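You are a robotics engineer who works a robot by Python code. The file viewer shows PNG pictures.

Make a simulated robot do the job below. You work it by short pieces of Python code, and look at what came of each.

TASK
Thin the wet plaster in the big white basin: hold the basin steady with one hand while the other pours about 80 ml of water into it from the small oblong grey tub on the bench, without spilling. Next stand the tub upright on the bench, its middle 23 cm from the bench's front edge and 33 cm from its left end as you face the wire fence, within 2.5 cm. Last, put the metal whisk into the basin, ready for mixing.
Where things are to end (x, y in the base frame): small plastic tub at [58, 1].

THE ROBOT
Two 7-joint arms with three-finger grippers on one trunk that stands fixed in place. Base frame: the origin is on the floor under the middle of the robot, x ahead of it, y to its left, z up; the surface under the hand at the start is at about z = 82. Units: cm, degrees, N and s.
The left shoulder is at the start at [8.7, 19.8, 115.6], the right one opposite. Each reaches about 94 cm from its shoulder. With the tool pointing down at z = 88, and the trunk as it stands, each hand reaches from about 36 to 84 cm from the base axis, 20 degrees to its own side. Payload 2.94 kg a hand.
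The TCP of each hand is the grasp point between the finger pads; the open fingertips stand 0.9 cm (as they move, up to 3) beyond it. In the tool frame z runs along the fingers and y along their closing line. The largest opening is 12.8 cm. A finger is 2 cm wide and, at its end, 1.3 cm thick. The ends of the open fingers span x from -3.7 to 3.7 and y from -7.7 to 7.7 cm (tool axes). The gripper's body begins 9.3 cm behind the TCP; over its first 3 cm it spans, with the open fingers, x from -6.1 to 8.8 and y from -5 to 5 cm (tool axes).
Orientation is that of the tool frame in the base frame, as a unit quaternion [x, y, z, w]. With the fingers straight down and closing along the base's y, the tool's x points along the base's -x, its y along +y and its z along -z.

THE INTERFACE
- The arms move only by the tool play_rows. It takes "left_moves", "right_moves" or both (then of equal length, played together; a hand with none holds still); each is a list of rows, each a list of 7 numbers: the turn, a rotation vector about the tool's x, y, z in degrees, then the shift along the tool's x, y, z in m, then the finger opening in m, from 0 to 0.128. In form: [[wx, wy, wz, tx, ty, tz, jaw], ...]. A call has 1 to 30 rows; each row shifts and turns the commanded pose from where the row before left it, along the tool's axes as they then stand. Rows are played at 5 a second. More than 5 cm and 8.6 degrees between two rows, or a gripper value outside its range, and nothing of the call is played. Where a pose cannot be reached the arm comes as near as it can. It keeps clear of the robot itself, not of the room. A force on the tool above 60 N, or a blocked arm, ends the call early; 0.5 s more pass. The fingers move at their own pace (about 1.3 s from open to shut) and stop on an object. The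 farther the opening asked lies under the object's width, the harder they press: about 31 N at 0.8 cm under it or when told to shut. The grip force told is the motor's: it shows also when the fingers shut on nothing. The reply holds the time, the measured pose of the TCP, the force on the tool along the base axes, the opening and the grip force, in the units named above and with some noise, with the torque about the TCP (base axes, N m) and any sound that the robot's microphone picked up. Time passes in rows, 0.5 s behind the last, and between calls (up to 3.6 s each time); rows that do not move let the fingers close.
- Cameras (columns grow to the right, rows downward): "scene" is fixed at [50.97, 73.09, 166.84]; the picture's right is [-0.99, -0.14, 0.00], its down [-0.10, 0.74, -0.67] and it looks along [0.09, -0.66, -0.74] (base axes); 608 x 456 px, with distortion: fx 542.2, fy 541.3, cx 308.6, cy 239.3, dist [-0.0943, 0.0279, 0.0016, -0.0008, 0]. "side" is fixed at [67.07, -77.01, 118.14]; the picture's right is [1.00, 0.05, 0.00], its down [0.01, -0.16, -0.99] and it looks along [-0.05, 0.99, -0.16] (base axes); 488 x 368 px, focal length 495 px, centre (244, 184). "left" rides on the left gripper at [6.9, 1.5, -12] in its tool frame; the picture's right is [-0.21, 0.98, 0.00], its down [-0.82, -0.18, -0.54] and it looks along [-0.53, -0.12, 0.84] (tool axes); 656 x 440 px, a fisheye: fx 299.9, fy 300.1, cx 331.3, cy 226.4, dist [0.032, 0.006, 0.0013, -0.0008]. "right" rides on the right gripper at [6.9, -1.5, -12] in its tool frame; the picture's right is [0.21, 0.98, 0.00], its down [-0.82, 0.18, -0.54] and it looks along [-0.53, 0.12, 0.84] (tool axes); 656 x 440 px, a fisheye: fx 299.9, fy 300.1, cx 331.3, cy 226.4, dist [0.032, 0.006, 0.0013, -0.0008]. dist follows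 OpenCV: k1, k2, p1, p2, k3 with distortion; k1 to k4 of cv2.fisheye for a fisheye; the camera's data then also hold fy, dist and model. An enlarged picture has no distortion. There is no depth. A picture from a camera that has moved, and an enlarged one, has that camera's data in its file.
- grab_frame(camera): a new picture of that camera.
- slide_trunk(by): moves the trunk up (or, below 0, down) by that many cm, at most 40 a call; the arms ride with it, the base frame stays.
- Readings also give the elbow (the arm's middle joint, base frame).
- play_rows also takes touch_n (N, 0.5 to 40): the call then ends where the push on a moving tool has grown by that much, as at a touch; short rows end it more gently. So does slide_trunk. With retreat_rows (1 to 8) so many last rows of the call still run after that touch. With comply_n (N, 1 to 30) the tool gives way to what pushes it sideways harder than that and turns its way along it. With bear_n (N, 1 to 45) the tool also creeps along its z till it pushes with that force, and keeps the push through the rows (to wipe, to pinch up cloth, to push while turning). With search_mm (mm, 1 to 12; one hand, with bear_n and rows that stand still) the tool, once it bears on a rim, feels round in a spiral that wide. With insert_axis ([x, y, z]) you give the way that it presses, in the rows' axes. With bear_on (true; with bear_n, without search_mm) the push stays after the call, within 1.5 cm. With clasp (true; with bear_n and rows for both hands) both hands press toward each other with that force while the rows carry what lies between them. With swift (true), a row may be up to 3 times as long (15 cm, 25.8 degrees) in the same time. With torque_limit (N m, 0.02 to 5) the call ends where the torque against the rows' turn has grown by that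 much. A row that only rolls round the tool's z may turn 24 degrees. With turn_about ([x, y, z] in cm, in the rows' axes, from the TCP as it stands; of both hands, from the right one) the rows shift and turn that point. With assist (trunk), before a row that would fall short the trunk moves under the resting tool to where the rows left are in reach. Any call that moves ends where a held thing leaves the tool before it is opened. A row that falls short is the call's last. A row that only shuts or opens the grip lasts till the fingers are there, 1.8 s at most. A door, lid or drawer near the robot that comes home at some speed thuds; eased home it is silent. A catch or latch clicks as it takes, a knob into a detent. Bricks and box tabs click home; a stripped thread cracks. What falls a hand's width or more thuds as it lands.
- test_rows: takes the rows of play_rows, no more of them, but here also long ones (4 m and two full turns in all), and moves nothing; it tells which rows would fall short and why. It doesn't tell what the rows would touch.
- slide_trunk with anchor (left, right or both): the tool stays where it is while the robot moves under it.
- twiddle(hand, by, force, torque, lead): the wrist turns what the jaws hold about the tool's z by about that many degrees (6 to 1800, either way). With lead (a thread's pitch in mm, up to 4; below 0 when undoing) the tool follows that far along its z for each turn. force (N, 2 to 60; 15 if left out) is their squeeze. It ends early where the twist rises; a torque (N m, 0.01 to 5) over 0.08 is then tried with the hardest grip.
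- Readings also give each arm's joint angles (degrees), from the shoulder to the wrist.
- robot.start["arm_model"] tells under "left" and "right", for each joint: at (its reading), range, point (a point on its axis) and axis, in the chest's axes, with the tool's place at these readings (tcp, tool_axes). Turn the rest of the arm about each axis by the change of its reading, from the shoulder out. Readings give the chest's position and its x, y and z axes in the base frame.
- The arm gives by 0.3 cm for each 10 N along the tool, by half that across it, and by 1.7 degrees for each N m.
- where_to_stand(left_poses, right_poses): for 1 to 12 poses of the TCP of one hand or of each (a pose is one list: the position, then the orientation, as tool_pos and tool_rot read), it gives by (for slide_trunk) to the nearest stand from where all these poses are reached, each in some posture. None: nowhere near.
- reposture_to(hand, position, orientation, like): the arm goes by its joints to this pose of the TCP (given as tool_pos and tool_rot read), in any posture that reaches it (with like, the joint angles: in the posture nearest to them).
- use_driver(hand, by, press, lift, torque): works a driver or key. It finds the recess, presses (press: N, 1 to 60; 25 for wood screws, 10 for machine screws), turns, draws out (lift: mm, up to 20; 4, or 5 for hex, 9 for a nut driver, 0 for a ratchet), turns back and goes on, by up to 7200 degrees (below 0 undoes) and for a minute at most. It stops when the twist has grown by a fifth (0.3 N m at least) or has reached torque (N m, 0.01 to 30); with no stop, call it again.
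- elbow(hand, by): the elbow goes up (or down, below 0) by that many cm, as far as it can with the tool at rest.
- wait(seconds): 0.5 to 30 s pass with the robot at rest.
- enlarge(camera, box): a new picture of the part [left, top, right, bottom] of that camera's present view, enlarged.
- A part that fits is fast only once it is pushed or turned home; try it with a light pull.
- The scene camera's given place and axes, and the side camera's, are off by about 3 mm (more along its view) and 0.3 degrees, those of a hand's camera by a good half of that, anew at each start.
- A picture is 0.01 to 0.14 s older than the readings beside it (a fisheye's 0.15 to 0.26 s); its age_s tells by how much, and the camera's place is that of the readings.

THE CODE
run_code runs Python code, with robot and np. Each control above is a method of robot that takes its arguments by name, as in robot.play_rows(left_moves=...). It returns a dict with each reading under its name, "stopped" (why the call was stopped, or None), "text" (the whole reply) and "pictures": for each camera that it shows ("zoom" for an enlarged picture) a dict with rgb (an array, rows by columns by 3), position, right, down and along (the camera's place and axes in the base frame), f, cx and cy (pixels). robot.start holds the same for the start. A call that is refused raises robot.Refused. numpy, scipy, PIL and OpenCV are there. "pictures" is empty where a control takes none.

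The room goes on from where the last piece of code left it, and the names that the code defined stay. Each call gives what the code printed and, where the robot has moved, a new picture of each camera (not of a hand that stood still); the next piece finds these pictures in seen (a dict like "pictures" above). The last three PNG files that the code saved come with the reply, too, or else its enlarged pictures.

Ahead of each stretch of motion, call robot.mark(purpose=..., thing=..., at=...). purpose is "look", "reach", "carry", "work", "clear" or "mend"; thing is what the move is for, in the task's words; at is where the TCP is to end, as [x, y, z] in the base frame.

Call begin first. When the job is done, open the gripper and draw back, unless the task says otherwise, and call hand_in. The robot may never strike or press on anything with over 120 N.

Request:
begin()

```text
The code runs in /workdir/runs/start0.
clock: 0.0
left_tool_pos: [45.1, 34.64, 127.73]
left_tool_rot: [0.0, 1.0, 0.0, 0.0]
left_contact_force: [0.8, 0.4, 1.0]
left_ft_torque: [-0.02, 0.01, 0.0]
left_finger_gap: 12.8
left_gripper_force: 0.0
left_joint angles: [25.1, 127.4, 35.2, 91.7, 128.6, -111.2, 29.7]
left_elbow: [17.38, 47.82, 137.72]
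right_tool_pos: [61.77, -8.8, 117.57]
right_tool_rot: [0.0, 1.0, 0.0, 0.0]
right_contact_force: [0.6, 1.1, 0.3]
right_ft_torque: [0.02, -0.01, 0.0]
right_finger_gap: 12.81
right_gripper_force: 0.1
right_joint angles: [125.2, 55.7, -56.3, 82.3, -80.4, 115.2, -121.2]
right_elbow: [43.49, -32.93, 126.71]
trunk travel left (down, up): [-37.7, 17.0]
chest position: [6.02, -0.04, 116.94]
chest axes: [[0.8622, -0.0002, -0.5066], [0.0002, 1.0, 0.0], [0.5066, -0.0001, 0.8622]]
at 0 s; pictures: scene, right, left, side
```

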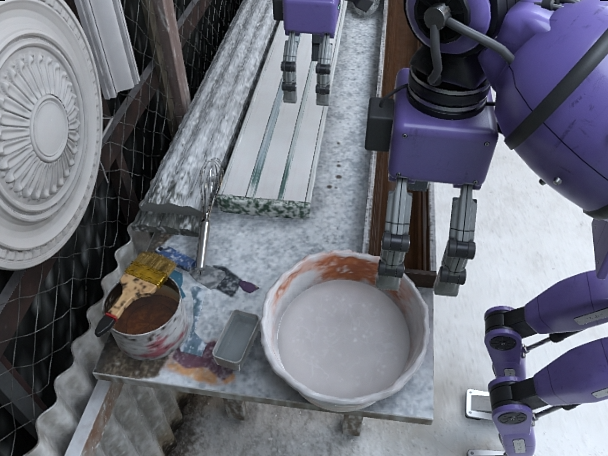

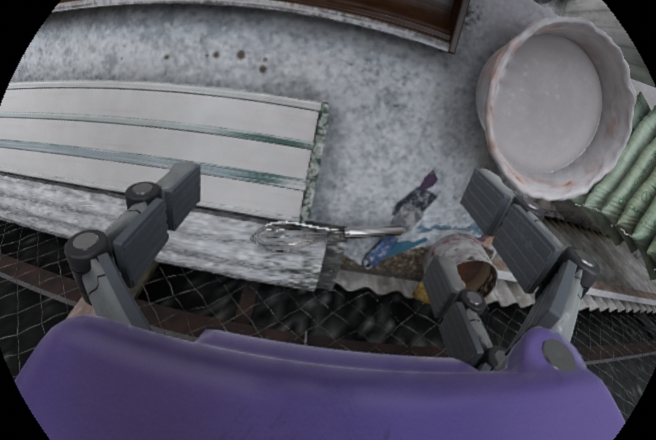

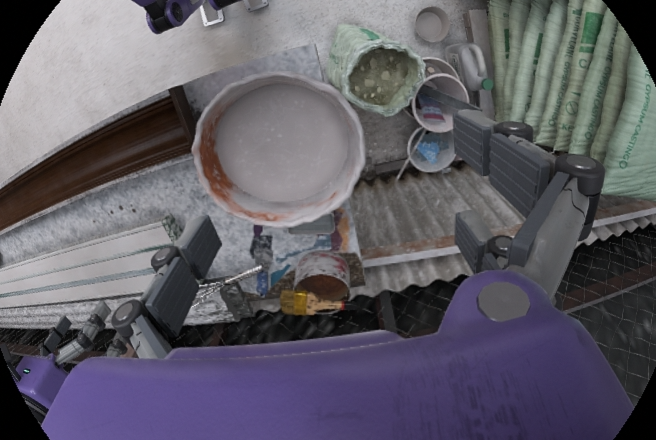

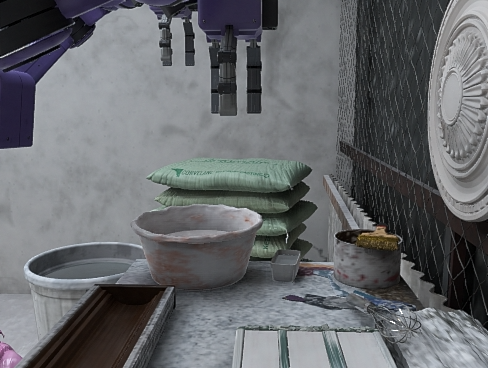

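```python
from PIL import Image
print(robot.start.keys())
print(robot.start['arm_model'])
for k,v in robot.start['pictures'].items():
    print(k,{a:(b if a!='rgb' else b.shape) for a,b in v.items()})
a=robot.enlarge(camera='scene',box=[190,285,290,385]); print(a['text'])
b=robot.enlarge(camera='side',box=[250,235,320,295])
c=robot.enlarge(camera='scene',box=[150,145,280,285])
print({k:(v if k!='rgb' else v.shape) for k,v in a['pictures']['zoom'].items()})
```

```text
dict_keys(['stopped', 'text', 'clock', 'left_tool_pos', 'left_tool_rot', 'left_contact_force', 'left_ft_torque', 'left_finger_gap', 'left_gripper_force', 'left_joint angles', 'left_elbow', 'right_tool_pos', 'right_tool_rot', 'right_contact_force', 'right_ft_torque', 'right_finger_gap', 'right_gripper_force', 'right_joint angles', 'right_elbow', 'trunk travel left (down, up)', 'chest position', 'chest axes', 'pictures', 'arm_model'])
{'left': {'at': [25.06, 127.37, 35.21, 91.74, 128.63, -111.2, 29.68], 'range': [[-66.0, 170.0], [-23.0, 147.0], [-147.0, 147.0], [2.0, 144.0], [-164.0, 164.0], [-115.0, 115.0], [-172.0, 172.0]], 'point': [[2.0, 12.56, 0.0], [2.91, 19.8, 0.19], [1.32, 28.58, 6.48], [-0.81, 47.71, 23.47], [4.33, 45.22, 33.11], [16.1, 34.68, 49.61], [18.88, 34.68, 44.87]], 'axis': [[0.0, -0.9553, -0.2955], [0.9059, -0.1252, 0.4046], [0.1461, -0.8043, -0.5759], [0.8471, 0.4025, -0.3471], [-0.5152, 0.4614, -0.7223], [-0.4268, -0.8689, -0.2506], [-0.5066, 0.0002, 0.8622]], 'slides': [False, False, False, False, False, False, False], 'tcp': [28.16, 34.67, 29.09], 'tool_axes': [[-0.8622, -0.0002, -0.5066], [0.0, 1.0, -0.0003], [0.5066, -0.0002, -0.8622]]}, 'right': {'at': [125.23, 55.7, -56.3, 82.27, -80.44, 115.16, -121.15], 'range': [[-66.0, 170.0], [-23.0, 147.0], [-147.0, 147.0], [2.0, 144.0], [-164.0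, 164.0], [-115.0, 115.0], [-172.0, 172.0]], 'point': [[2.0, -12.56, 0.0], [3.76, -18.85, 3.25], [10.74, -23.89, 9.97], [27.35, -33.01, 27.29], [31.31, -26.47, 35.47], [35.61, -8.77, 49.27], [38.4, -8.77, 44.53]], 'axis': [[0.0, -0.9553, 0.2955], [0.5768, -0.2414, -0.7804], [0.6392, -0.4614, 0.6152], [-0.7621, -0.2729, 0.5872], [0.1881, 0.7745, 0.604], [-0.7375, 0.5175, -0.4339], [0.5072, 0.0001, -0.8619]], 'slides': [False, False, False, False, False, False, False], 'tcp': [47.68, -8.77, 28.76], 'tool_axes': [[-0.8619, 0.0002, -0.5072], [0.0002, 1.0, 0.0002], [0.5072, 0.0001, -0.8619]]}}
scene {'position': array([ 50.97,  73.09, 166.84]), 'right': array([-0.9902, -0.14  ,  0.    ]), 'down': array([-0.1043,  0.7373, -0.6675]), 'along': array([ 0.0934, -0.6609, -0.7446]), 'f': 542.2, 'cx': 308.6, 'cy': 239.3, 'fy': 541.3, 'dist': array([-0.0943,  0.0279,  0.0016, -0.0008,  0.    ]), 'model': 'radial', 'age_s': 0.033, 'rgb': (456, 608, 3)}
right {'position': array([ 54.72, -10.35, 129.52]), 'right': array([-0.2131,  0.977 , -0.0014]), 'down': array([0.821 , 0.1798, 0.5418]), 'along': array([ 0.5297,  0.1144, -0.8405]), 'f': 299.9, 'cx': 331.3, 'cy': 226.4, 'fy': 300.1, 'dist': array([ 0.032 ,  0.006 ,  0.0013, -0.0008]), 'model': 'fisheye', 'age_s': 0.169, 'rgb': (440, 656, 3)}
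left {'position': array([ 38.17,  36.18, 139.71]), 'right': array([ 2.141e-01,  9.768e-01, -2.000e-04]), 'down': array([ 0.8224, -0.1802,  0.5397]), 'along': array([ 0.5271, -0.1158, -0.8419]), 'f': 299.9, 'cx': 331.3, 'cy': 226.4, 'fy': 300.1, 'dist': array([ 0.032 ,  0.006 ,  0.0013, -0.0008]), 'model': 'fisheye', 'age_s': 0.183, 'rgb': (440, 656, 3)}
side {'position': array([ 67.07, -77.01, 118.14]), 'right': array([0.9985, 0.0548, 0.    ]), 'down': array([ 0.0089, -0.1624, -0.9867]), 'along': array([-0.0541,  0.9852, -0.1627]), 'f': 494.9, 'cx': 244.0, 'cy': 184.0, 'age_s': 0.024, 'rgb': (368, 488, 3)}
4.48 times; it has an f, cx and cy of its own
{'position': array([ 50.97,  73.09, 166.84]), 'right': array([-0.9902, -0.14  ,  0.    ]), 'down': array([-0.1043,  0.7373, -0.6675]), 'along': array([ 0.0934, -0.6609, -0.7446]), 'f': 2426.8, 'cx': 613.5, 'cy': -204.9, 'age_s': 0.033, 'rgb': (454, 608, 3)}
at 0 s; pictures: 002_zoom.png, 003_zoom.png, 004_zoom.png
```

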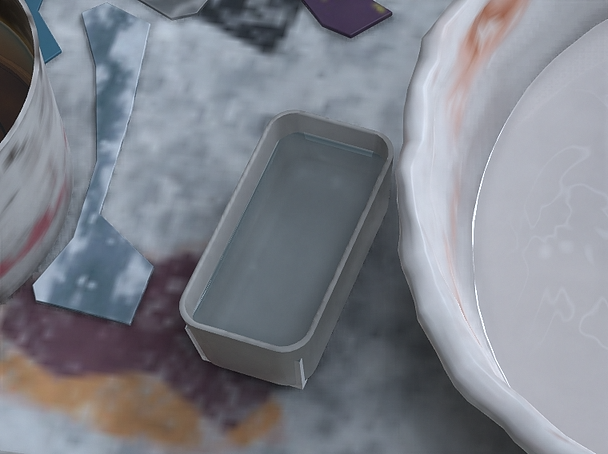

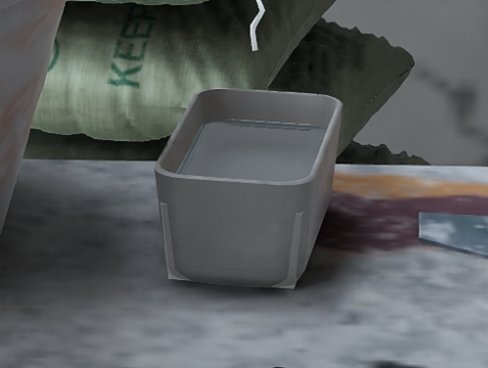

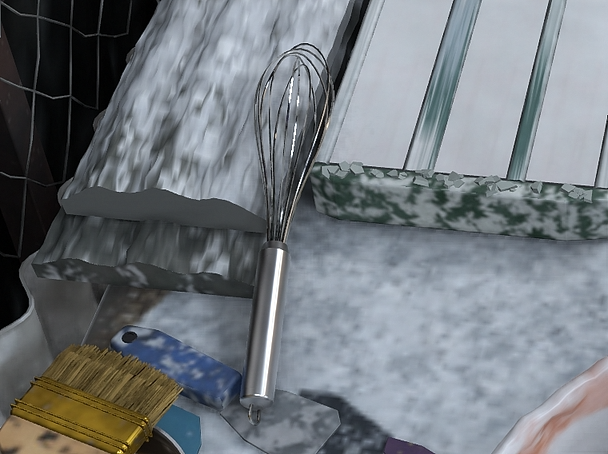

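```python
import cv2
from scipy.spatial.transform import Rotation as Rot
from scipy.optimize import least_squares
np.set_printoptions(precision=2,suppress=True,linewidth=150)
def ray(c,u,v):
    fx=c['f'];fy=c.get('fy',fx)
    K=np.array([[fx,0,c['cx']],[0,fy,c['cy']],[0,0,1.]])
    m=c.get('model')
    pt=np.array([[[u,v]]],float)
    if m=='radial': x,y=cv2.undistortPoints(pt,K,np.array(c['dist']))[0,0]
    elif m=='fisheye': x,y=cv2.fisheye.undistortPoints(pt,K,np.array(c['dist']))[0,0]
    else: x,y=(u-c['cx'])/fx,(v-c['cy'])/fy
    d=np.array(c['right'])*x+np.array(c['down'])*y+np.array(c['along'])
    return np.array(c['position'],float),d/np.linalg.norm(d)
def onz(c,u,v,z):
    o,d=ray(c,u,v); return o+d*(z-o[2])/d[2]
def proj(c,P):
    P=np.atleast_2d(np.array(P,float))-np.array(c['position'])
    Q=np.stack([P@np.array(c['right']),P@np.array(c['down']),P@np.array(c['along'])],1)
    fx=c['f'];fy=c.get('fy',fx)
    K=np.array([[fx,0,c['cx']],[0,fy,c['cy']],[0,0,1.]])
    m=c.get('model')
    if m=='radial': r=cv2.projectPoints(Q,np.zeros(3),np.zeros(3),K,np.array(c['dist']))[0][:,0]
    elif m=='fisheye': r=cv2.fisheye.projectPoints(Q[None],np.zeros(3),np.zeros(3),K,np.array(c['dist']))[0][0]
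    else: r=np.stack([Q[:,0]/Q[:,2]*fx+c['cx'],Q[:,1]/Q[:,2]*fy+c['cy']],1)
    return r
def tri(*obs):
    A=np.zeros((3,3));b=np.zeros(3);R=[]
    for c,u,v in obs:
        o,d=ray(c,u,v);M=np.eye(3)-np.outer(d,d);A+=M;b+=M@o;R.append((o,M))
    p=np.linalg.solve(A,b)
    return p,[round(float(np.linalg.norm(M@(p-o))),2) for o,M in R]
def zoom(cam,box): return robot.enlarge(camera=cam,box=box)['pictures']['zoom']
def save(c,name,s=1,pts=None):
    im=np.ascontiguousarray(c['rgb'])
    if s!=1: im=cv2.resize(im,None,fx=s,fy=s,interpolation=cv2.INTER_CUBIC)
    else: im=im.copy()
    if pts is not None:
        for u,v in proj(c,pts):
            cv2.circle(im,(int(round((u+.5)*s-.5)),int(round((v+.5)*s-.5))),1,(255,0,0),-1)
    Image.fromarray(im).save(name)
S0=robot.start['pictures']
tubS=a['pictures']['zoom'];tubD=b['pictures']['zoom'];whS=c['pictures']['zoom']
basS=zoom('scene',[240,235,460,425])
basD=zoom('side',[120,190,280,300])
whD=zoom('side',[335,270,435,350])
```

```text
at 0 s; pictures: 005_zoom.png, 006_zoom.png, 007_zoom.png
```

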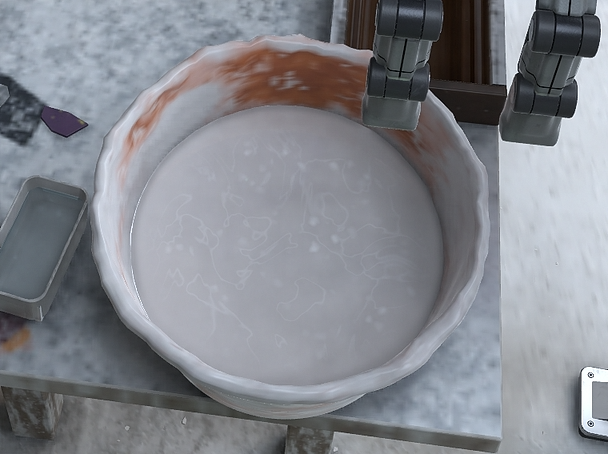

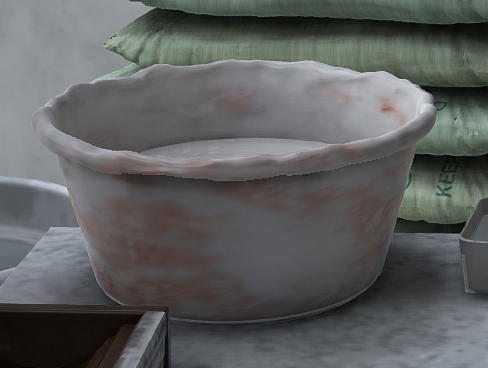

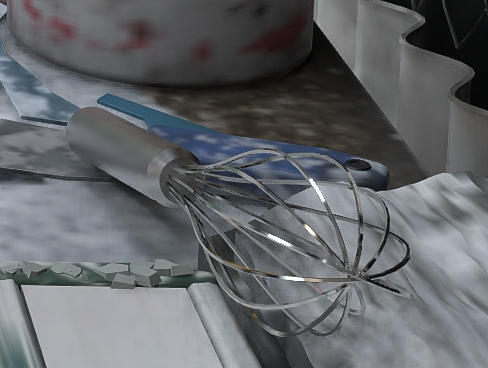

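```python
cs={'+x-y':((279,108),(312,187)),'-x-y':((398,135),(152,177)),'-x+y':((301,358),(200,87)),'+x+y':((175,321),(345,95))}
P={}
for k,(s,d) in cs.items():
    P[k],e=tri((tubS,*s),(tubD,*d));print(k,P[k],e)
print(np.linalg.norm(P['+x-y']-P['-x-y']),np.linalg.norm(P['+x+y']-P['-x+y']),np.linalg.norm(P['+x-y']-P['+x+y']),np.linalg.norm(P['-x-y']-P['-x+y']))
# bench corner
print('bench corner',tri((basS,501,438),(basD,50,228)))
for z in (81.5,82,82.5):
  print(z,'tub base',onz(tubS,303,388,z),onz(tubS,205,361,z),onz(tubD,168,279,z),onz(tubD,295,289,z))
  print('bench',onz(S0['scene'],433,419,z),onz(S0['scene'],94,372,z),onz(S0['scene'],433,300,z))
print('whisk handle end',tri((whS,257,400),(whD,88,130)))
print('whisk neck',tri((whS,274,247),(whD,180,180)))
print('whisk tip',tri((whS,303,52),(whD,358,277)))
z1=zoom('left',[270,195,370,275]);z2=zoom('right',[240,190,420,280]);z3=zoom('scene',[80,230,260,400])
```

```text
+x-y [72.24 19.59 85.54] [0.09, 0.09]
-x-y [67.09 20.24 85.6 ] [0.04, 0.04]
-x+y [68.75 30.48 85.62] [0.02, 0.02]
+x+y [73.89 29.63 85.64] [0.12, 0.12]
5.193798123249767 5.209055729900277 10.173499992136936 10.372676466551729
bench corner (array([35.66, 33.81, 81.54]), [0.12, 0.12])
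81.5 tub base [69.27 29.57 81.5 ] [73.32 28.97 81.5 ] [67.62 21.71 81.5 ] [71.89 20.99 81.5 ]
bench [35.8  33.87 81.5 ] [94.66 33.69 81.5 ] [35.67  9.58 81.5 ]
82 tub base [69.16 29.83 82.  ] [73.19 29.23 82.  ] [67.62 20.36 82.  ] [71.83 19.66 82.  ]
bench [35.89 34.1  82.  ] [94.41 33.92 82.  ] [35.76  9.95 82.  ]
82.5 tub base [69.05 30.08 82.5 ] [73.06 29.49 82.5 ] [67.61 19.02 82.5 ] [71.76 18.32 82.5 ]
bench [35.98 34.33 82.5 ] [94.15 34.15 82.5 ] [35.85 10.33 82.5 ]
whisk handle end (array([81.82,  9.35, 82.99]), [0.02, 0.02])
whisk neck (array([83.25, -1.2 , 85.53]), [0.01, 0.01])
whisk tip (array([ 84.92, -16.3 ,  89.22]), [0.15, 0.15])
at 0 s; pictures: 008_zoom.png, 009_zoom.png, 010_zoom.png
```

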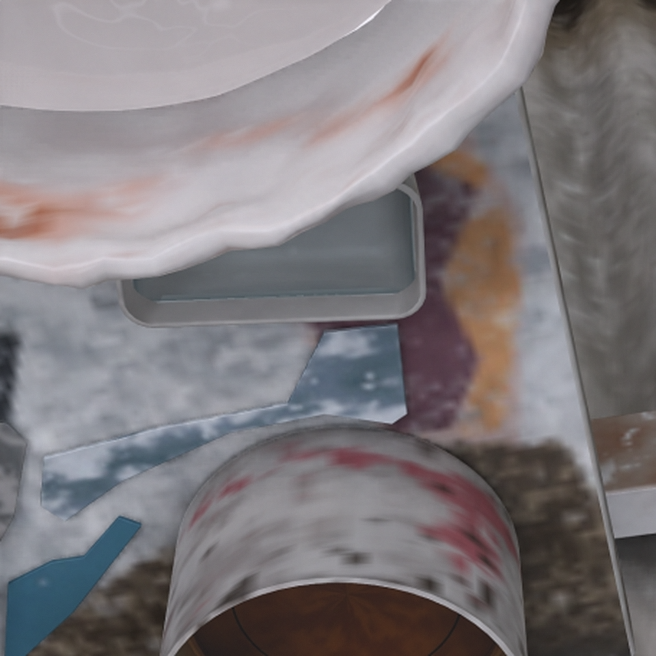

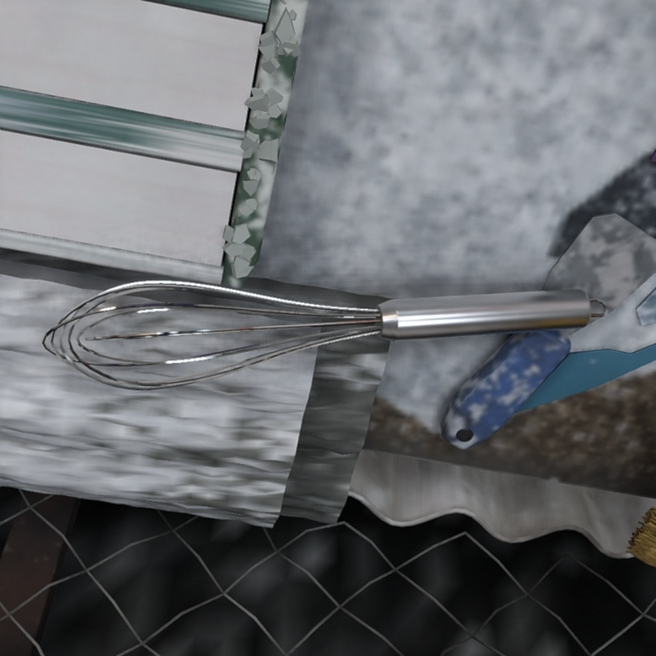

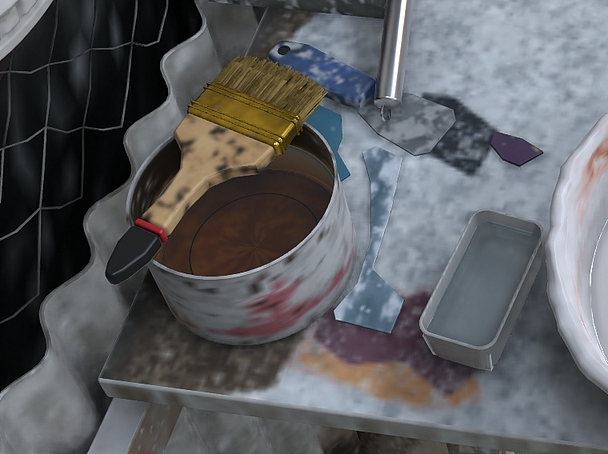

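```python
def circ(p,n=720):
    t=np.linspace(0,2*np.pi,n,endpoint=False)
    return np.stack([p[0]+p[3]*np.cos(t),p[1]+p[3]*np.sin(t),np.full(n,p[2])],1)
def fitcirc(obs,p0):
    def res(p):
        r=[]
        for c,pts in obs:
            q=proj(c,circ(p,2000))
            for u in pts:
                r.append(np.min(np.linalg.norm(q-np.array(u),axis=1))/c['f']*100)
        return r
    s=least_squares(res,p0,diff_step=1e-4);return s.x,np.abs(s.fun).mean()
rimS=[(92,205),(107,135),(145,88),(200,52),(290,37),(452,120),(485,175),(489,240),(478,290),(440,345),(390,384),(330,401),(260,402),(200,380),(140,340),(103,280)]
rimD=[(32,118),(437,108),(230,172),(250,66),(100,160),(380,150)]
print('rim',fitcirc([(basS,rimS),(basD,rimD)],[51,24,94,14]))
plS=[(132,250),(150,180),(200,130),(280,105),(400,155),(441,250),(415,335),(160,335)]
plD=[(140,151),(200,141),(260,138),(325,142)]
print('plaster',fitcirc([(basS,plS),(basD,plD)],[51,24,88,12]))
print('base',fitcirc([(basS,[(230,407),(290,419),(340,408)]),(basD,[(240,324),(180,321),(320,313),(375,288),(105,293)])],[51,24,82,10]))
canD=zoom('side',[325,215,415,295])
print('can top pts', [onz(z3,*u,91) for u in [(127,200),(160,270),(230,279),(300,253),(338,180)]])
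t1=zoom('scene',[205,300,280,380]);t2=zoom('side',[263,243,310,287])
```

```text
rim (array([52.03, 24.43, 93.18, 14.08]), np.float64(0.3172252397209069))
plaster (array([52.  , 24.25, 88.52, 11.26]), np.float64(0.17613872565688604))
base (array([51.88, 24.69, 81.64,  9.95]), np.float64(0.02698604385277817))
can top pts [array([93.35, 25.79, 91.  ]), array([89.23, 30.54, 91.  ]), array([84.68, 30.55, 91.  ]), array([80.98, 28.12, 91.  ]), array([80.28, 22.34, 91.  ])]
at 0 s; pictures: 011_zoom.png, 012_zoom.png, 013_zoom.png
```

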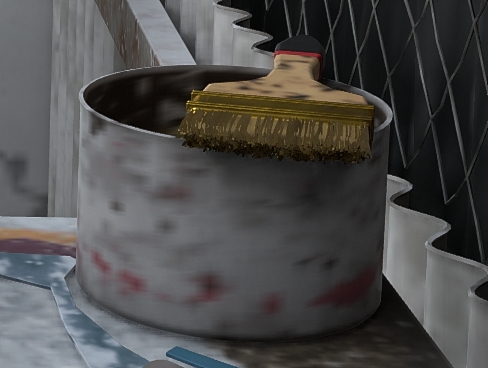

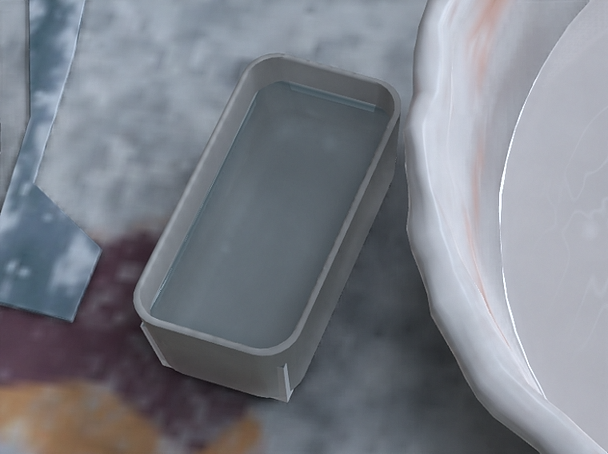

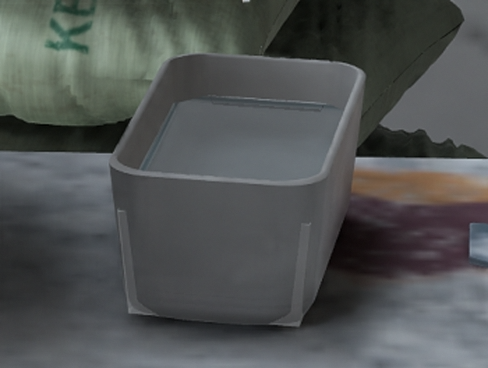

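```python
def rrect(cx,cy,z,yaw,w,l,r,n=40):
    pts=[]
    cor=[(w/2-r,l/2-r,0),(-(w/2-r),l/2-r,90),(-(w/2-r),-(l/2-r),180),(w/2-r,-(l/2-r),270)]
    for i,(x,y,a0) in enumerate(cor):
        t=np.radians(np.linspace(a0,a0+90,n))
        arc=np.stack([x+r*np.cos(t),y+r*np.sin(t)],1);pts.append(arc)
        x2,y2,a2=cor[(i+1)%4];nx=np.array([x2+r*np.cos(np.radians(a2)),y2+r*np.sin(np.radians(a2))])
        pts.append(np.linspace(arc[-1],nx,n*5))
    p=np.vstack(pts);c_,s_=np.cos(np.radians(yaw)),np.sin(np.radians(yaw))
    return np.stack([cx+c_*p[:,0]-s_*p[:,1],cy+s_*p[:,0]+c_*p[:,1],np.full(len(p),z)],1)
def segd(q,u):
    a_=q;b_=np.roll(q,-1,0);d=b_-a_;t=np.clip(((u-a_)*d).sum(1)/((d*d).sum(1)+1e-12),0,1)
    return np.min(np.linalg.norm(a_+d*t[:,None]-u,axis=1))
def fitrr(obs,mk,p0):
    def res(p):
        r=[]
        for c,pts in obs:
            q=proj(c,mk(p))
            r+=[segd(q,np.array(u,float))/c['f']*100 for u in pts]
        return r
    s=least_squares(res,p0);return s.x,np.abs(s.fun).mean()
o1=[(283,54),(330,65),(380,79),(398,92),(400,112),(370,180),(330,268),(300,336),(272,355),(200,336),(155,322),(134,298),(145,266),(190,176),(243,73),(260,57)]
o2=[(190,54),(270,57),(340,62),(365,76),(345,130),(327,174),(295,185),(210,181),(135,175),(110,160),(135,112),(165,64)]
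pr,e=fitrr([(t1,o1),(t2,o2)],lambda p:rrect(*p,n=10),[70.5,25,85.6,-9,5.2,10.3,1.1]);print('rim',pr,e)
w1=[(290,83),(335,95),(377,106),(257,93),(205,200),(153,307)]
w2=[(210,96),(270,100),(335,105),(173,105),(157,136),(141,168),(340,112)]
pw,e=fitrr([(t1,w1),(t2,w2)],lambda p:rrect(pr[0],pr[1],p[0],pr[3],p[1],p[2],0.6,n=10),[84.4,4.6,9.5]);print('water',pw,e)
def resb(p):
    z,w,l=p;c_,s_=np.cos(np.radians(pr[3])),np.sin(np.radians(pr[3]))
    f=lambda sx,sy:[pr[0]+c_*sx*w/2-s_*sy*l/2,pr[1]+s_*sx*w/2+c_*sy*l/2,z]
    return np.r_[proj(t1,f(-1,1))[0]-(287,402),proj(t1,f(1,1))[0]-(163,365),proj(t2,f(-1,-1))[0]-(128,313),proj(t2,f(1,-1))[0]-(300,327)]
s=least_squares(resb,[81.7,4.3,8.7]);print('base',s.x,s.fun);pb=s.x
pts=np.vstack([rrect(*pr,n=4),rrect(pr[0],pr[1],pw[0],pr[3],pw[1],pw[2],.6,n=4),rrect(pr[0],pr[1],pb[0],pr[3],pb[1],pb[2],.1,n=3)])
save(t1,'a.png',2,pts);save(t2,'b.png',2,pts)
g=zoom('scene',[350,60,510,310]);save(g,'c.png',2)
```

```text
rim [70.47 24.95 85.62 -9.83  5.38 10.24  1.06] 0.023679822200923024
water [84.57  4.61  9.5 ] 0.030230447982507788
base [81.85  4.23  9.12] [ 1.39  0.43 -0.3  -0.43 -0.6   0.06 -2.   -0.18]
at 0 s; pictures: a.png, b.png, c.png
```

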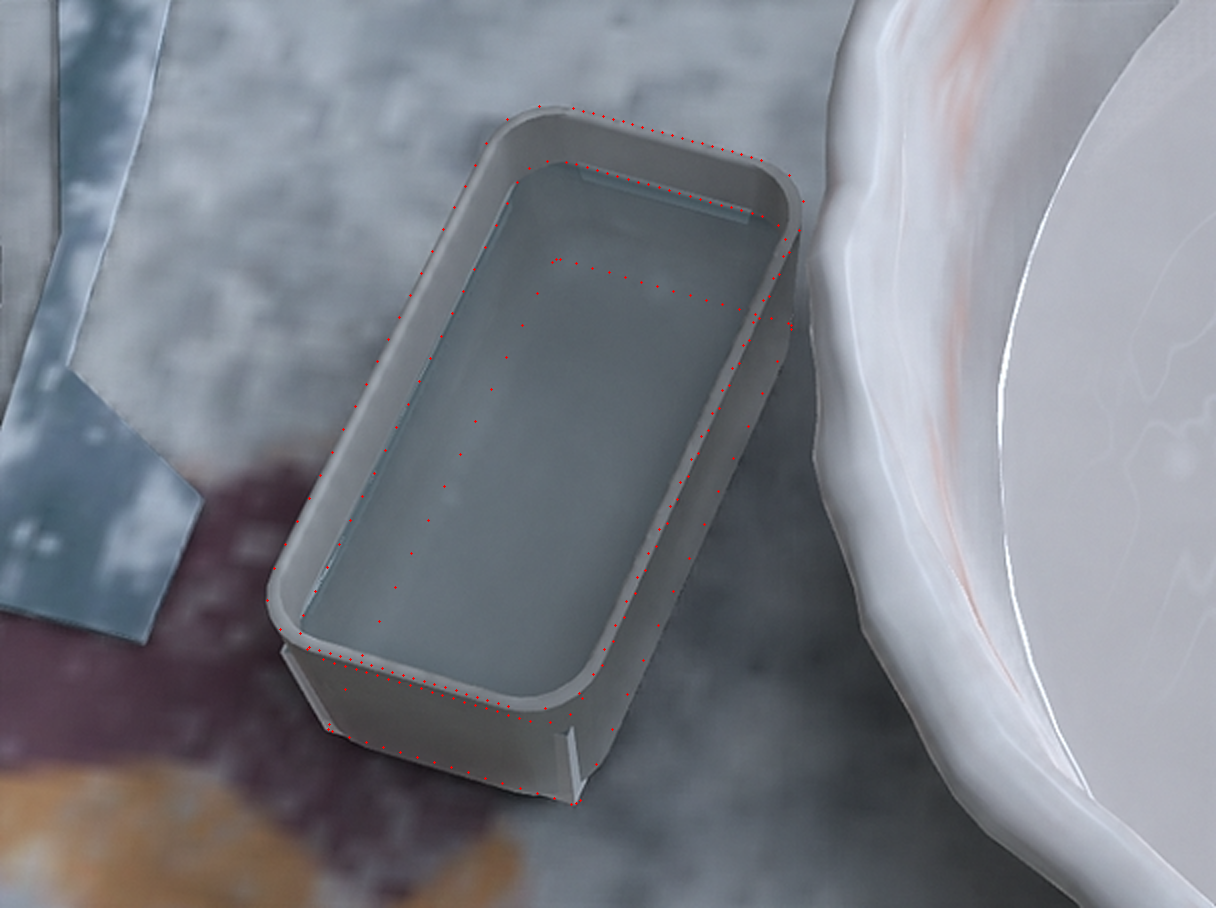

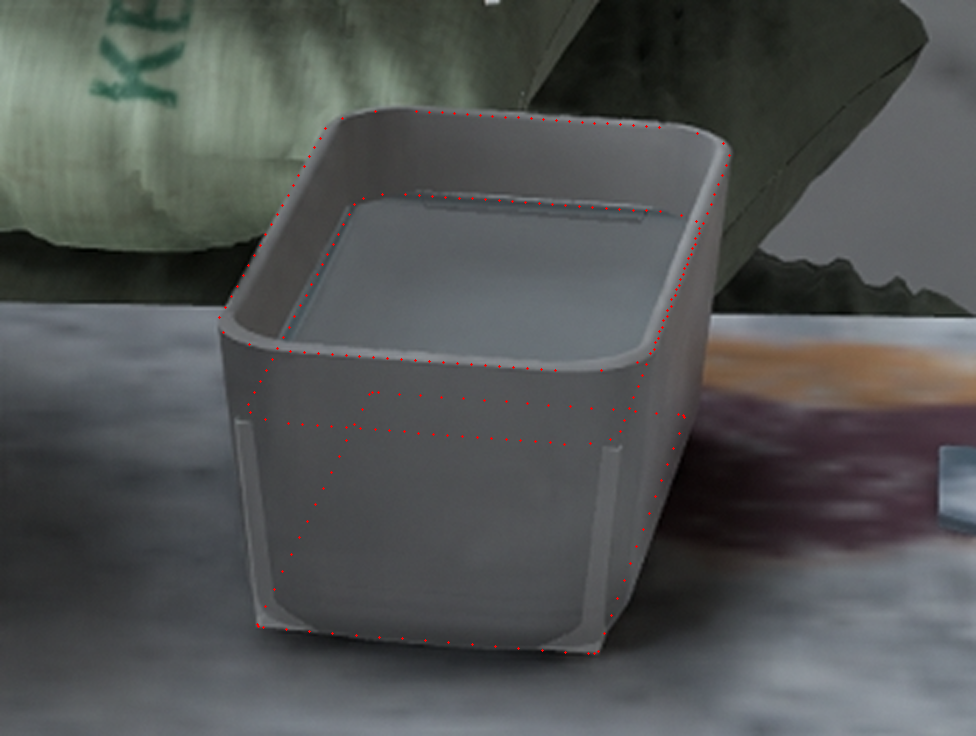

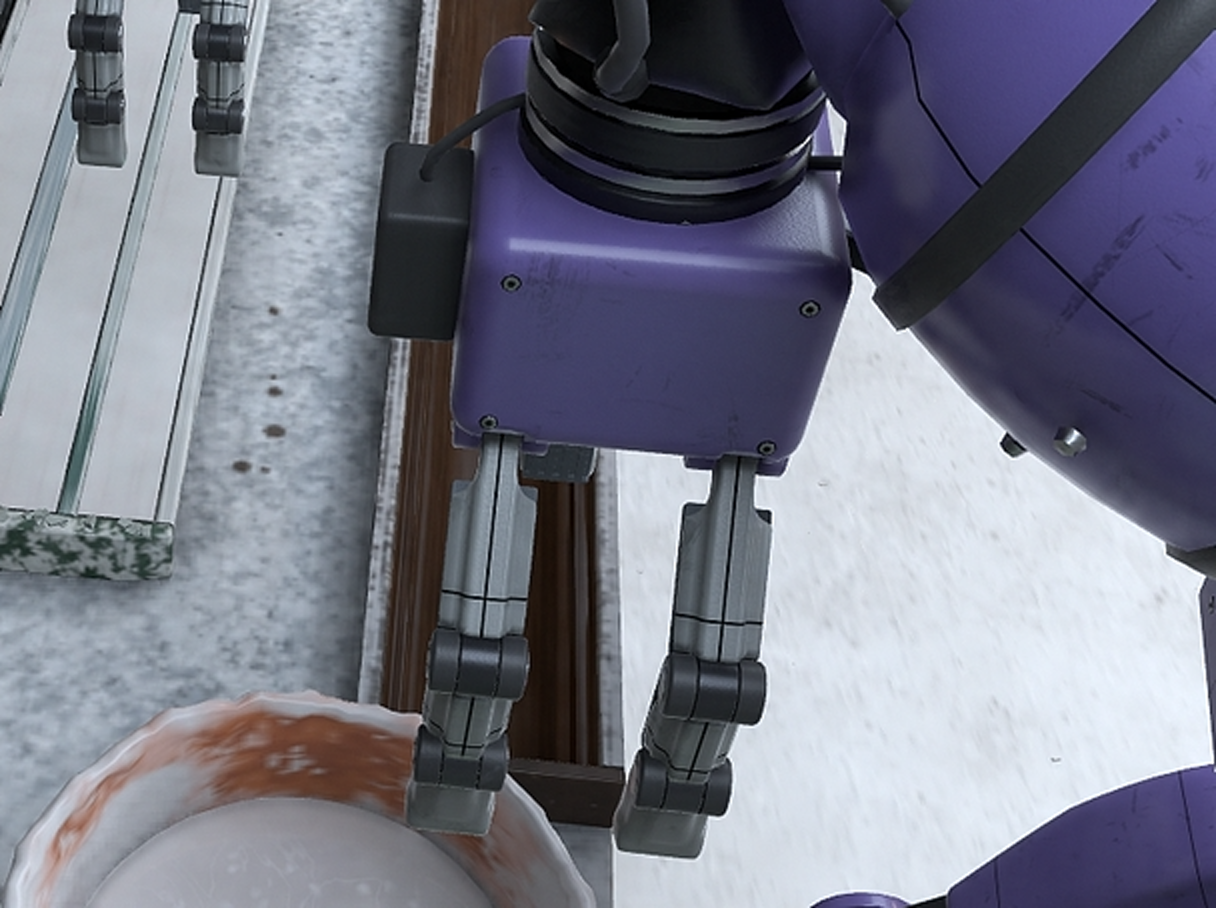

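```python
def rest(p):
    z,w,l=p;c_,s_=np.cos(np.radians(pr[3])),np.sin(np.radians(pr[3]))
    f=lambda sx,sy:[pr[0]+c_*sx*w/2-s_*sy*l/2,pr[1]+s_*sx*w/2+c_*sy*l/2,z]
    return np.r_[proj(t1,f(-1,1))[0]-(286.5,364),proj(t1,f(1,1))[0]-(140,324),proj(t2,f(-1,-1))[0]-(117.5,210),proj(t2,f(1,-1))[0]-(310,223)]
s=least_squares(rest,[84.5,4.7,9.6]);print('water top',s.x,s.fun)
W0,L0,W1,L1,H=4.23,9.11,5.02,9.90,3.77
zs=(np.arange(400)+.5)/400*H
def vol_level(h): 
    m=zs<h;return ((W0+(W1-W0)*zs/H)*(L0+(L1-L0)*zs/H))[m].sum()*H/400
def vol_tilt(th,head=0):
    w=W0+(W1-W0)*zs/H;l=L0+(L1-L0)*zs/H;t=np.tan(np.radians(th))
    y0=L1/2-(H+head/np.cos(np.radians(th))-zs)/t
    return (w*np.clip(l/2-np.maximum(y0,-l/2),0,None)).sum()*H/400
print('V0',vol_level(s.x[0]-pb[0]),'cap',vol_level(H))
print([(t,round(vol_tilt(t),1)) for t in range(8,62,3)])

def Rq(q): return Rot.from_quat(q)
cmd={h:(np.array(robot.start[h+'_tool_pos'],float),Rq(robot.start[h+'_tool_rot']),12.8) for h in('left','right')}
def rows_from(start,poses):
    p,R,_=start;out=[]
    for q,S,j in poses:
        out.append([*map(float,(R.inv()*S).as_rotvec(degrees=True)),*map(float,R.inv().apply(np.array(q)-p)/100),float(np.clip(j/100,0,0.128))]);p,R=np.array(q,float),S
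    return out
def ease(n): 
    t=np.arange(1,n+1)/n;return 0.5-0.5*np.cos(np.pi*t)
def mj(n):
    t=np.arange(1,n+1)/n;return 10*t**3-15*t**4+6*t**5
def bez(P,s):
    P=[np.array(x,float) for x in P]
    while len(P)>1: P=[(1-s)*P[i]+s*P[i+1] for i in range(len(P)-1)]
    return P[0]
def path(start,p,R,j,n,ctrl=(),prof=ease):
    p0,R0,j0=start;rv=(R0.inv()*R).as_rotvec()
    return [(bez([p0,*ctrl,p],s),R0*Rot.from_rotvec(rv*s),j) for s in prof(n)]
def play(L=None,Rr=None,test=False,**kw):
    args={}
    if L: args['left_moves']=rows_from(cmd['left'],L)
    if Rr: args['right_moves']=rows_from(cmd['right'],Rr)
    if test:
        r=robot.test_rows(**args);print(r['text']);return r
    r=robot.play_rows(**args,**kw);print(r['text'])
    for h,X in(('left',L),('right',Rr)):
        if X:
            cmd[h]=(np.array(X[-1][0],float),X[-1][1],X[-1][2])
            print(h,'err',np.array(r[h+'_tool_pos'])-cmd[h][0],(Rq(r[h+'_tool_rot'])*cmd[h][1].inv()).as_rotvec(degrees=True))
    global last;last=r
    return r
def frame(z,y):
    z=np.array(z,float);z/=np.linalg.norm(z);y=np.array(y,float);y-=z*(y@z);y/=np.linalg.norm(y)
    return Rot.from_matrix(np.stack([np.cross(y,z),y,z],1))
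yaw=np.radians(pr[3]);wv=np.array([np.cos(yaw),np.sin(yaw),0]);uv=np.array([-np.sin(yaw),np.cos(yaw),0]);Z=np.array([0,0,1.])
tubC=np.array([pr[0],pr[1],pr[2]])
tl=np.radians(6)
RL=frame(-Z*np.cos(tl)-wv*np.sin(tl),-wv)
BC=np.array([52.0,24.45,0]);ph=np.radians(235);rad=np.array([np.cos(ph),np.sin(ph),0])
tr=np.radians(15)
RR=frame(-Z*np.cos(tr)-rad*np.sin(tr),-rad)
gR=BC+rad*13.4+Z*93.8
preL=tubC-RL.apply([0,0,14]);preR=gR-RR.apply([0,0,7])
print(preL,preR)
PL=path(cmd['left'],preL,RL,7.0,18,ctrl=[[68,27,118]]);PR=path(cmd['right'],preR,RR,5.5,18,ctrl=[[44,8,112]])
play(PL+path(PL[-1],tubC,RL,7,6),PR+path(PR[-1],gR,RR,5.5,6),test=True)
```

```text
water top [84.56  4.76  9.43] [-0.51  1.74  1.41 -1.43 -0.79 -0.88 -0.16  0.62]
V0 114.75347708836554 cap 165.9276264412203
[(8, np.float64(132.5)), (11, np.float64(120.3)), (14, np.float64(108.2)), (17, np.float64(96.0)), (20, np.float64(83.8)), (23, np.float64(71.9)), (26, np.float64(62.1)), (29, np.float64(54.3)), (32, np.float64(47.8)), (35, np.float64(42.3)), (38, np.float64(37.5)), (41, np.float64(33.4)), (44, np.float64(29.7)), (47, np.float64(26.4)), (50, np.float64(23.4)), (53, np.float64(20.7)), (56, np.float64(18.2)), (59, np.float64(15.8))]
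[71.92 24.7  99.54] [ 43.27  11.99 100.56]
left hand would fall short: row 10, 11, 12, 13, 14, 15, 16 (row 10: joint 2 at its end (1 is at the shoulder); short by 1.9 cm and 4.0 degrees; another posture of the arm reaches the last pose; with assist the robot looks for a place from which the rows are in reach)
at 0 s; pictures: scene, side
```

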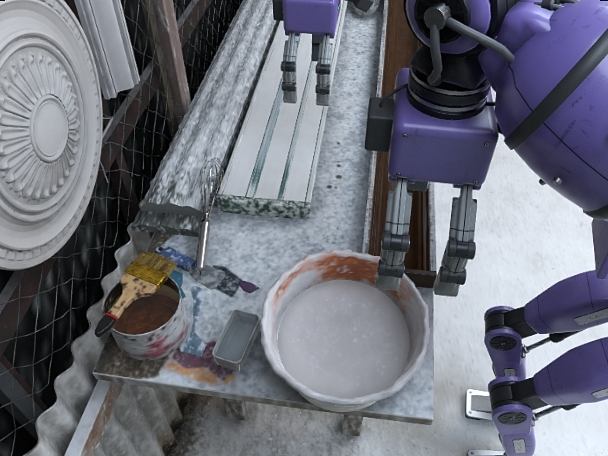

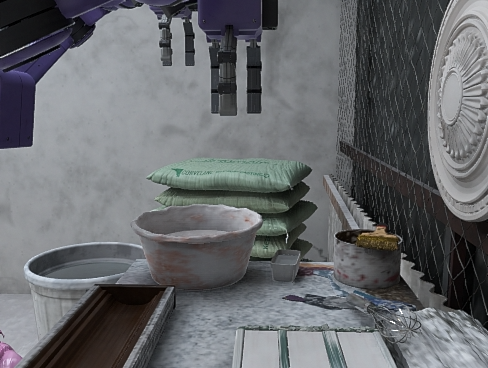

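```python
AM=robot.start['arm_model']
last=robot.start
def fk(h,q,st=None):
    st=st or last;m=AM[h];R=np.eye(3);t=np.zeros(3);pts=[]
    for i in range(7):
        p=np.array(m['point'][i]);ax=np.array(m['axis'][i]);ax=ax/np.linalg.norm(ax)
        pts.append(R@p+t)
        Ri=Rot.from_rotvec(ax*np.radians(q[i]-m['at'][i])).as_matrix()
        t=t+R@(p-Ri@p);R=R@Ri
    C=np.array(st['chest axes']).T;c0=np.array(st['chest position'])
    return C@(R@np.array(m['tcp'])+t)+c0,Rot.from_matrix(C@R@np.array(m['tool_axes']).T),np.array(pts)@C.T+c0
for h in('left','right'):
    p,R,pts=fk(h,last[h+'_joint angles']);print(p,R.as_quat());print(pts)
def ik(h,p,R,q0,st=None,w=0.003):
    lo,hi=np.array(AM[h]['range']).T;q0=np.clip(q0,lo+.01,hi-.01)
    def res(q):
        a_,b_,_=fk(h,q,st);return np.r_[a_-p,(b_*R.inv()).as_rotvec(degrees=True)*.4,w*(q-q0)]
    s=least_squares(res,q0,bounds=(lo,hi));return s.x,np.linalg.norm(s.fun[:6])
def trace(h,P,q=None,every=2):
    q=np.array(last[h+'_joint angles']) if q is None else q
    for i,(p,R,_) in enumerate(P):
        q,e=ik(h,p,R,q)
        if i%every==0 or i==len(P)-1: print(i,p,q.round(0),round(e,2),fk(h,q)[2][3].round(0))
    return q
PL=path(cmd['left'],preL,RL,7.0,18,ctrl=[[55,32,112],[70,26,105]])
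q=trace('left',PL+path(PL[-1],tubC,RL,7,6))
qr=trace('right',PR+path(PR[-1],gR,RR,5.5,6))
r=play(PL+path(PL[-1],tubC,RL,7,6),PR+path(PR[-1],gR,RR,5.5,6),test=True)
```

```text
[ 45.05  34.63 127.8 ] [-0.  1.  0.  0.]
[[  7.75  12.52 115.93]
 [  8.63  19.76 115.63]
 [ 10.45  28.54 121.86]
 [ 17.21  47.66 137.6 ]
 [ 26.52  45.17 143.32]
 [ 45.03  34.63 151.6 ]
 [ 45.03  34.63 146.1 ]]
[ 61.67  -8.83 117.55] [-0.  1. -0. -0.]
[[  7.74 -12.6  115.93]
 [ 10.9  -18.89 117.84]
 [ 20.33 -23.93 120.09]
 [ 43.42 -33.06 126.6 ]
 [ 50.98 -26.52 131.64]
 [ 61.68  -8.82 141.35]
 [ 61.68  -8.82 135.85]]
0 [ 45.33  34.58 127.37] [  25.  127.   35.   92.  129. -111.   30.] 0.0 [ 17.  48. 138.]
2 [ 47.15  34.07 124.68] [  21.  129.   34.   93.  128. -106.   34.] 0.0 [ 18.  47. 138.]
4 [ 50.79  32.95 120.1 ] [ 13. 133.  32.  93. 129. -96.  41.] 0.0 [ 20.  45. 139.]
6 [ 55.88  31.23 114.78] [  1. 141.  31.  88. 133. -86.  49.] 0.0 [ 25.  41. 140.]
8 [ 61.5   29.17 109.78] [-17. 147.  42.  77. 132. -83.  61.] 0.0 [ 31.  38. 137.]
10 [ 66.42  27.22 105.68] [-51. 147.  90.  67. 107. -95.  81.] 0.87 [ 36.  40. 127.]
12 [ 69.74  25.8  102.65] [-54. 147.  90.  68. 106. -88.  93.] 3.53 [ 36.  40. 126.]
14 [ 71.36  25.02 100.66] [-56. 147.  90.  69. 105. -84. 102.] 4.93 [ 36.  40. 125.]
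16 [71.87 24.73 99.66] [-57. 147.  90.  69. 105. -82. 107.] 5.43 [ 36.  40. 125.]
18 [71.82 24.72 98.61] [-58. 147.  90.  70. 105. -81. 108.] 5.45 [ 36.  40. 124.]
20 [71.2  24.83 92.58] [-64. 147.  90.  72. 103. -76. 109.] 5.47 [ 36.  41. 122.]
22 [70.57 24.94 86.55] [-66. 147.  85.  74. 103. -68. 110.] 5.96 [ 36.  41. 121.]
23 [70.47 24.95 85.62] [-66. 147.  83.  75. 104. -66. 110.] 6.09 [ 36.  41. 121.]
0 [ 61.5   -8.55 117.49] [ 125.   56.  -56.   83.  -80.  115. -120.] 0.0 [ 43. -33. 127.]
2 [ 59.47  -6.61 116.8 ] [ 124.   56.  -56.   88.  -78.  113. -113.] 0.0 [ 44. -33. 126.]
4 [ 55.97  -3.21 115.39] [ 123.   55.  -55.   96.  -76.  110. -101.] 0.0 [ 44. -33. 126.]
6 [ 51.92   0.87 113.27] [123.  53. -55. 104. -76. 105. -86.] 0.0 [ 44. -32. 125.]
8 [ 48.26   4.8  110.53] [122.  50. -56. 111. -78. 100. -71.] 0.0 [ 45. -30. 124.]
10 [ 45.6    7.98 107.45] [120.  46. -58. 117. -83.  95. -58.] 0.0 [ 46. -28. 123.]
12 [ 44.08  10.16 104.46] [119.  44. -61. 120. -88.  92. -48.] 0.0 [ 46. -27. 121.]
14 [ 43.45  11.4  102.07] [117.  42. -63. 122. -93.  90. -42.] 0.0 [ 47. -26. 120.]
16 [ 43.29  11.93 100.73] [116.  41. -64. 122. -95.  89. -39.] 0.0 [ 47. -26. 119.]
18 [ 43.34  12.09 100.11] [116.  41. -65. 122. -96.  88. -38.] 0.0 [ 47. -26. 118.]
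20 [43.79 12.73 97.18] [ 113.   39.  -67.  121. -100.   87.  -39.] 0.0 [ 47. -25. 117.]
22 [44.24 13.37 94.25] [ 111.   38.  -70.  120. -104.   85.  -39.] 0.0 [ 47. -25. 115.]
23 [44.31 13.47 93.8 ] [ 111.   38.  -70.  120. -105.   85.  -39.] 0.0 [ 47. -25. 114.]
left hand would fall short: row 11, 12, 13, 14, 15, 16, 17 (row 11: joint 2 at its end (1 is at the shoulder); short by 1.6 cm and 3.0 degrees; another posture of the arm reaches the last pose; with assist the robot looks for a place from which the rows are in reach)
at 0 s; pictures: scene, side
```

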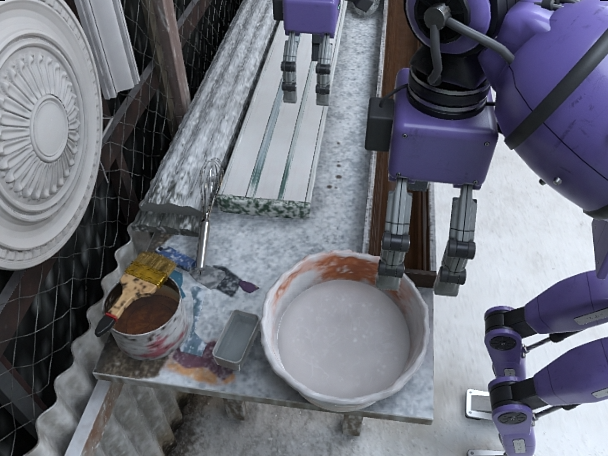

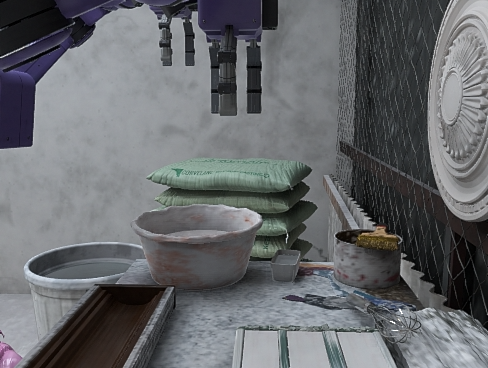

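```python
rng=np.random.default_rng(0)
lo,hi=np.array(AM['left']['range']).T
q0=np.array(last['left_joint angles'])
sols=[]
for i in range(120):
    q,e=ik('left',preL,RL,rng.uniform(lo,hi))
    if e<0.05:
        m=np.min(np.minimum(q-lo,hi-q))
        pth=np.array([fk('left',q0+(q-q0)*s)[0] for s in np.linspace(0,1,15)])
        d=preL-pth[0];d/=np.linalg.norm(d);dev=np.linalg.norm(np.cross(pth-pth[0],d),axis=1).max()
        sols.append((np.abs(q-q0).sum(),q.round(0),round(m),fk('left',q)[2][3].round(0),round(dev),round(pth[:,2].min())))
for s_ in sorted(sols,key=lambda x:x[0])[:30]: print(*s_)
```

```text
395.81094628911626 [ 101.   52.  -39.   59.   70. -114.  105.] 1 [ 44.  35. 114.] 20 99
395.994311370377 [ 101.   51.  -38.   59.   69. -115.  104.] 0 [ 44.  34. 113.] 20 99
395.99997939547245 [ 101.   51.  -38.   59.   69. -115.  104.] 0 [ 44.  34. 113.] 20 99
396.02263008845637 [ 101.   51.  -38.   59.   69. -115.  104.] 0 [ 44.  34. 113.] 20 99
396.0264595442219 [ 101.   51.  -38.   59.   69. -115.  104.] 0 [ 44.  34. 113.] 20 99
396.0306043414944 [ 101.   51.  -38.   59.   69. -115.  104.] 0 [ 44.  34. 113.] 20 99
396.0311426249216 [ 101.   51.  -38.   59.   69. -115.  104.] 0 [ 44.  34. 113.] 20 99
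396.0357117128566 [ 101.   51.  -38.   59.   69. -115.  104.] 0 [ 44.  34. 113.] 20 99
396.0490660057398 [ 101.   51.  -38.   59.   69. -115.  104.] 0 [ 44.  34. 113.] 20 99
396.2825415517832 [ 104.   54.  -48.   59.   77. -110.  106.] 5 [ 43.  35. 115.] 19 99
411.688724415485 [ 111.   58.  -65.   59.   90. -103.  107.] 12 [ 43.  36. 119.] 17 99
424.32308109797515 [117.  60. -77.  59.  98. -98. 106.] 17 [ 43.  36. 122.] 17 98
431.7028504637162 [120.  60. -84.  59. 102. -95. 106.] 20 [ 43.  36. 123.] 16 98
444.05039233930745 [125.  60. -95.  59. 109. -91. 105.] 24 [ 43.  36. 125.] 16 97
452.1346631908734 [ 129.   60. -102.   59.  114.  -88.  104.] 27 [ 43.  35. 126.] 15 97
459.049996762214 [ 132.   59. -108.   59.  118.  -86.  102.] 29 [ 42.  34. 128.] 15 97
467.2674250983523 [ 135.   58. -116.   59.  123.  -83.  101.] 31 [ 42.  34. 129.] 14 96
473.3469980511242 [ 138.   57. -122.   59.  128.  -81.   99.] 25 [ 42.  33. 130.] 14 95
497.5677681309826 [ 114.    5.   72.   59.  -68. -115.   46.] 0 [ 46.  10. 113.] 38 97
497.57928996441836 [ 114.    5.   72.   59.  -68. -115.   46.] 0 [ 46.  10. 113.] 38 97
497.5899618561739 [ 114.    5.   72.   59.  -68. -115.   46.] 0 [ 46.  10. 113.] 38 97
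497.59571210262726 [ 114.    5.   72.   59.  -68. -115.   46.] 0 [ 46.  10. 113.] 38 97
497.6370039005463 [ 114.    5.   72.   59.  -68. -115.   46.] 0 [ 46.  10. 113.] 38 97
497.63750641925634 [ 114.    5.   72.   59.  -68. -115.   46.] 0 [ 46.  10. 113.] 38 97
497.6519602239389 [ 114.    5.   72.   59.  -68. -115.   46.] 0 [ 46.  10. 113.] 38 97
533.1679774923033 [ 146.   49. -147.   59.  149.  -73.   90.] 0 [ 43.  28. 134.] 13 92
538.7793388828906 [ 122.    3.   89.   59.  -84. -106.   44.] 9 [ 46.   8. 117.] 42 96
538.8108655866442 [ 122.    3.   89.   59.  -84. -106.   44.] 9 [ 46.   8. 117.] 42 96
557.3327008039748 [ 125.    3.   95.   59.  -90. -103.   43.] 12 [ 46.   7. 118.] 43 96
577.5100753699911 [129.   4. 103.  59. -96. -99.  44.] 16 [ 45.   7. 120.] 45 96
at 0 s; pictures: none, as the robot has not moved
```

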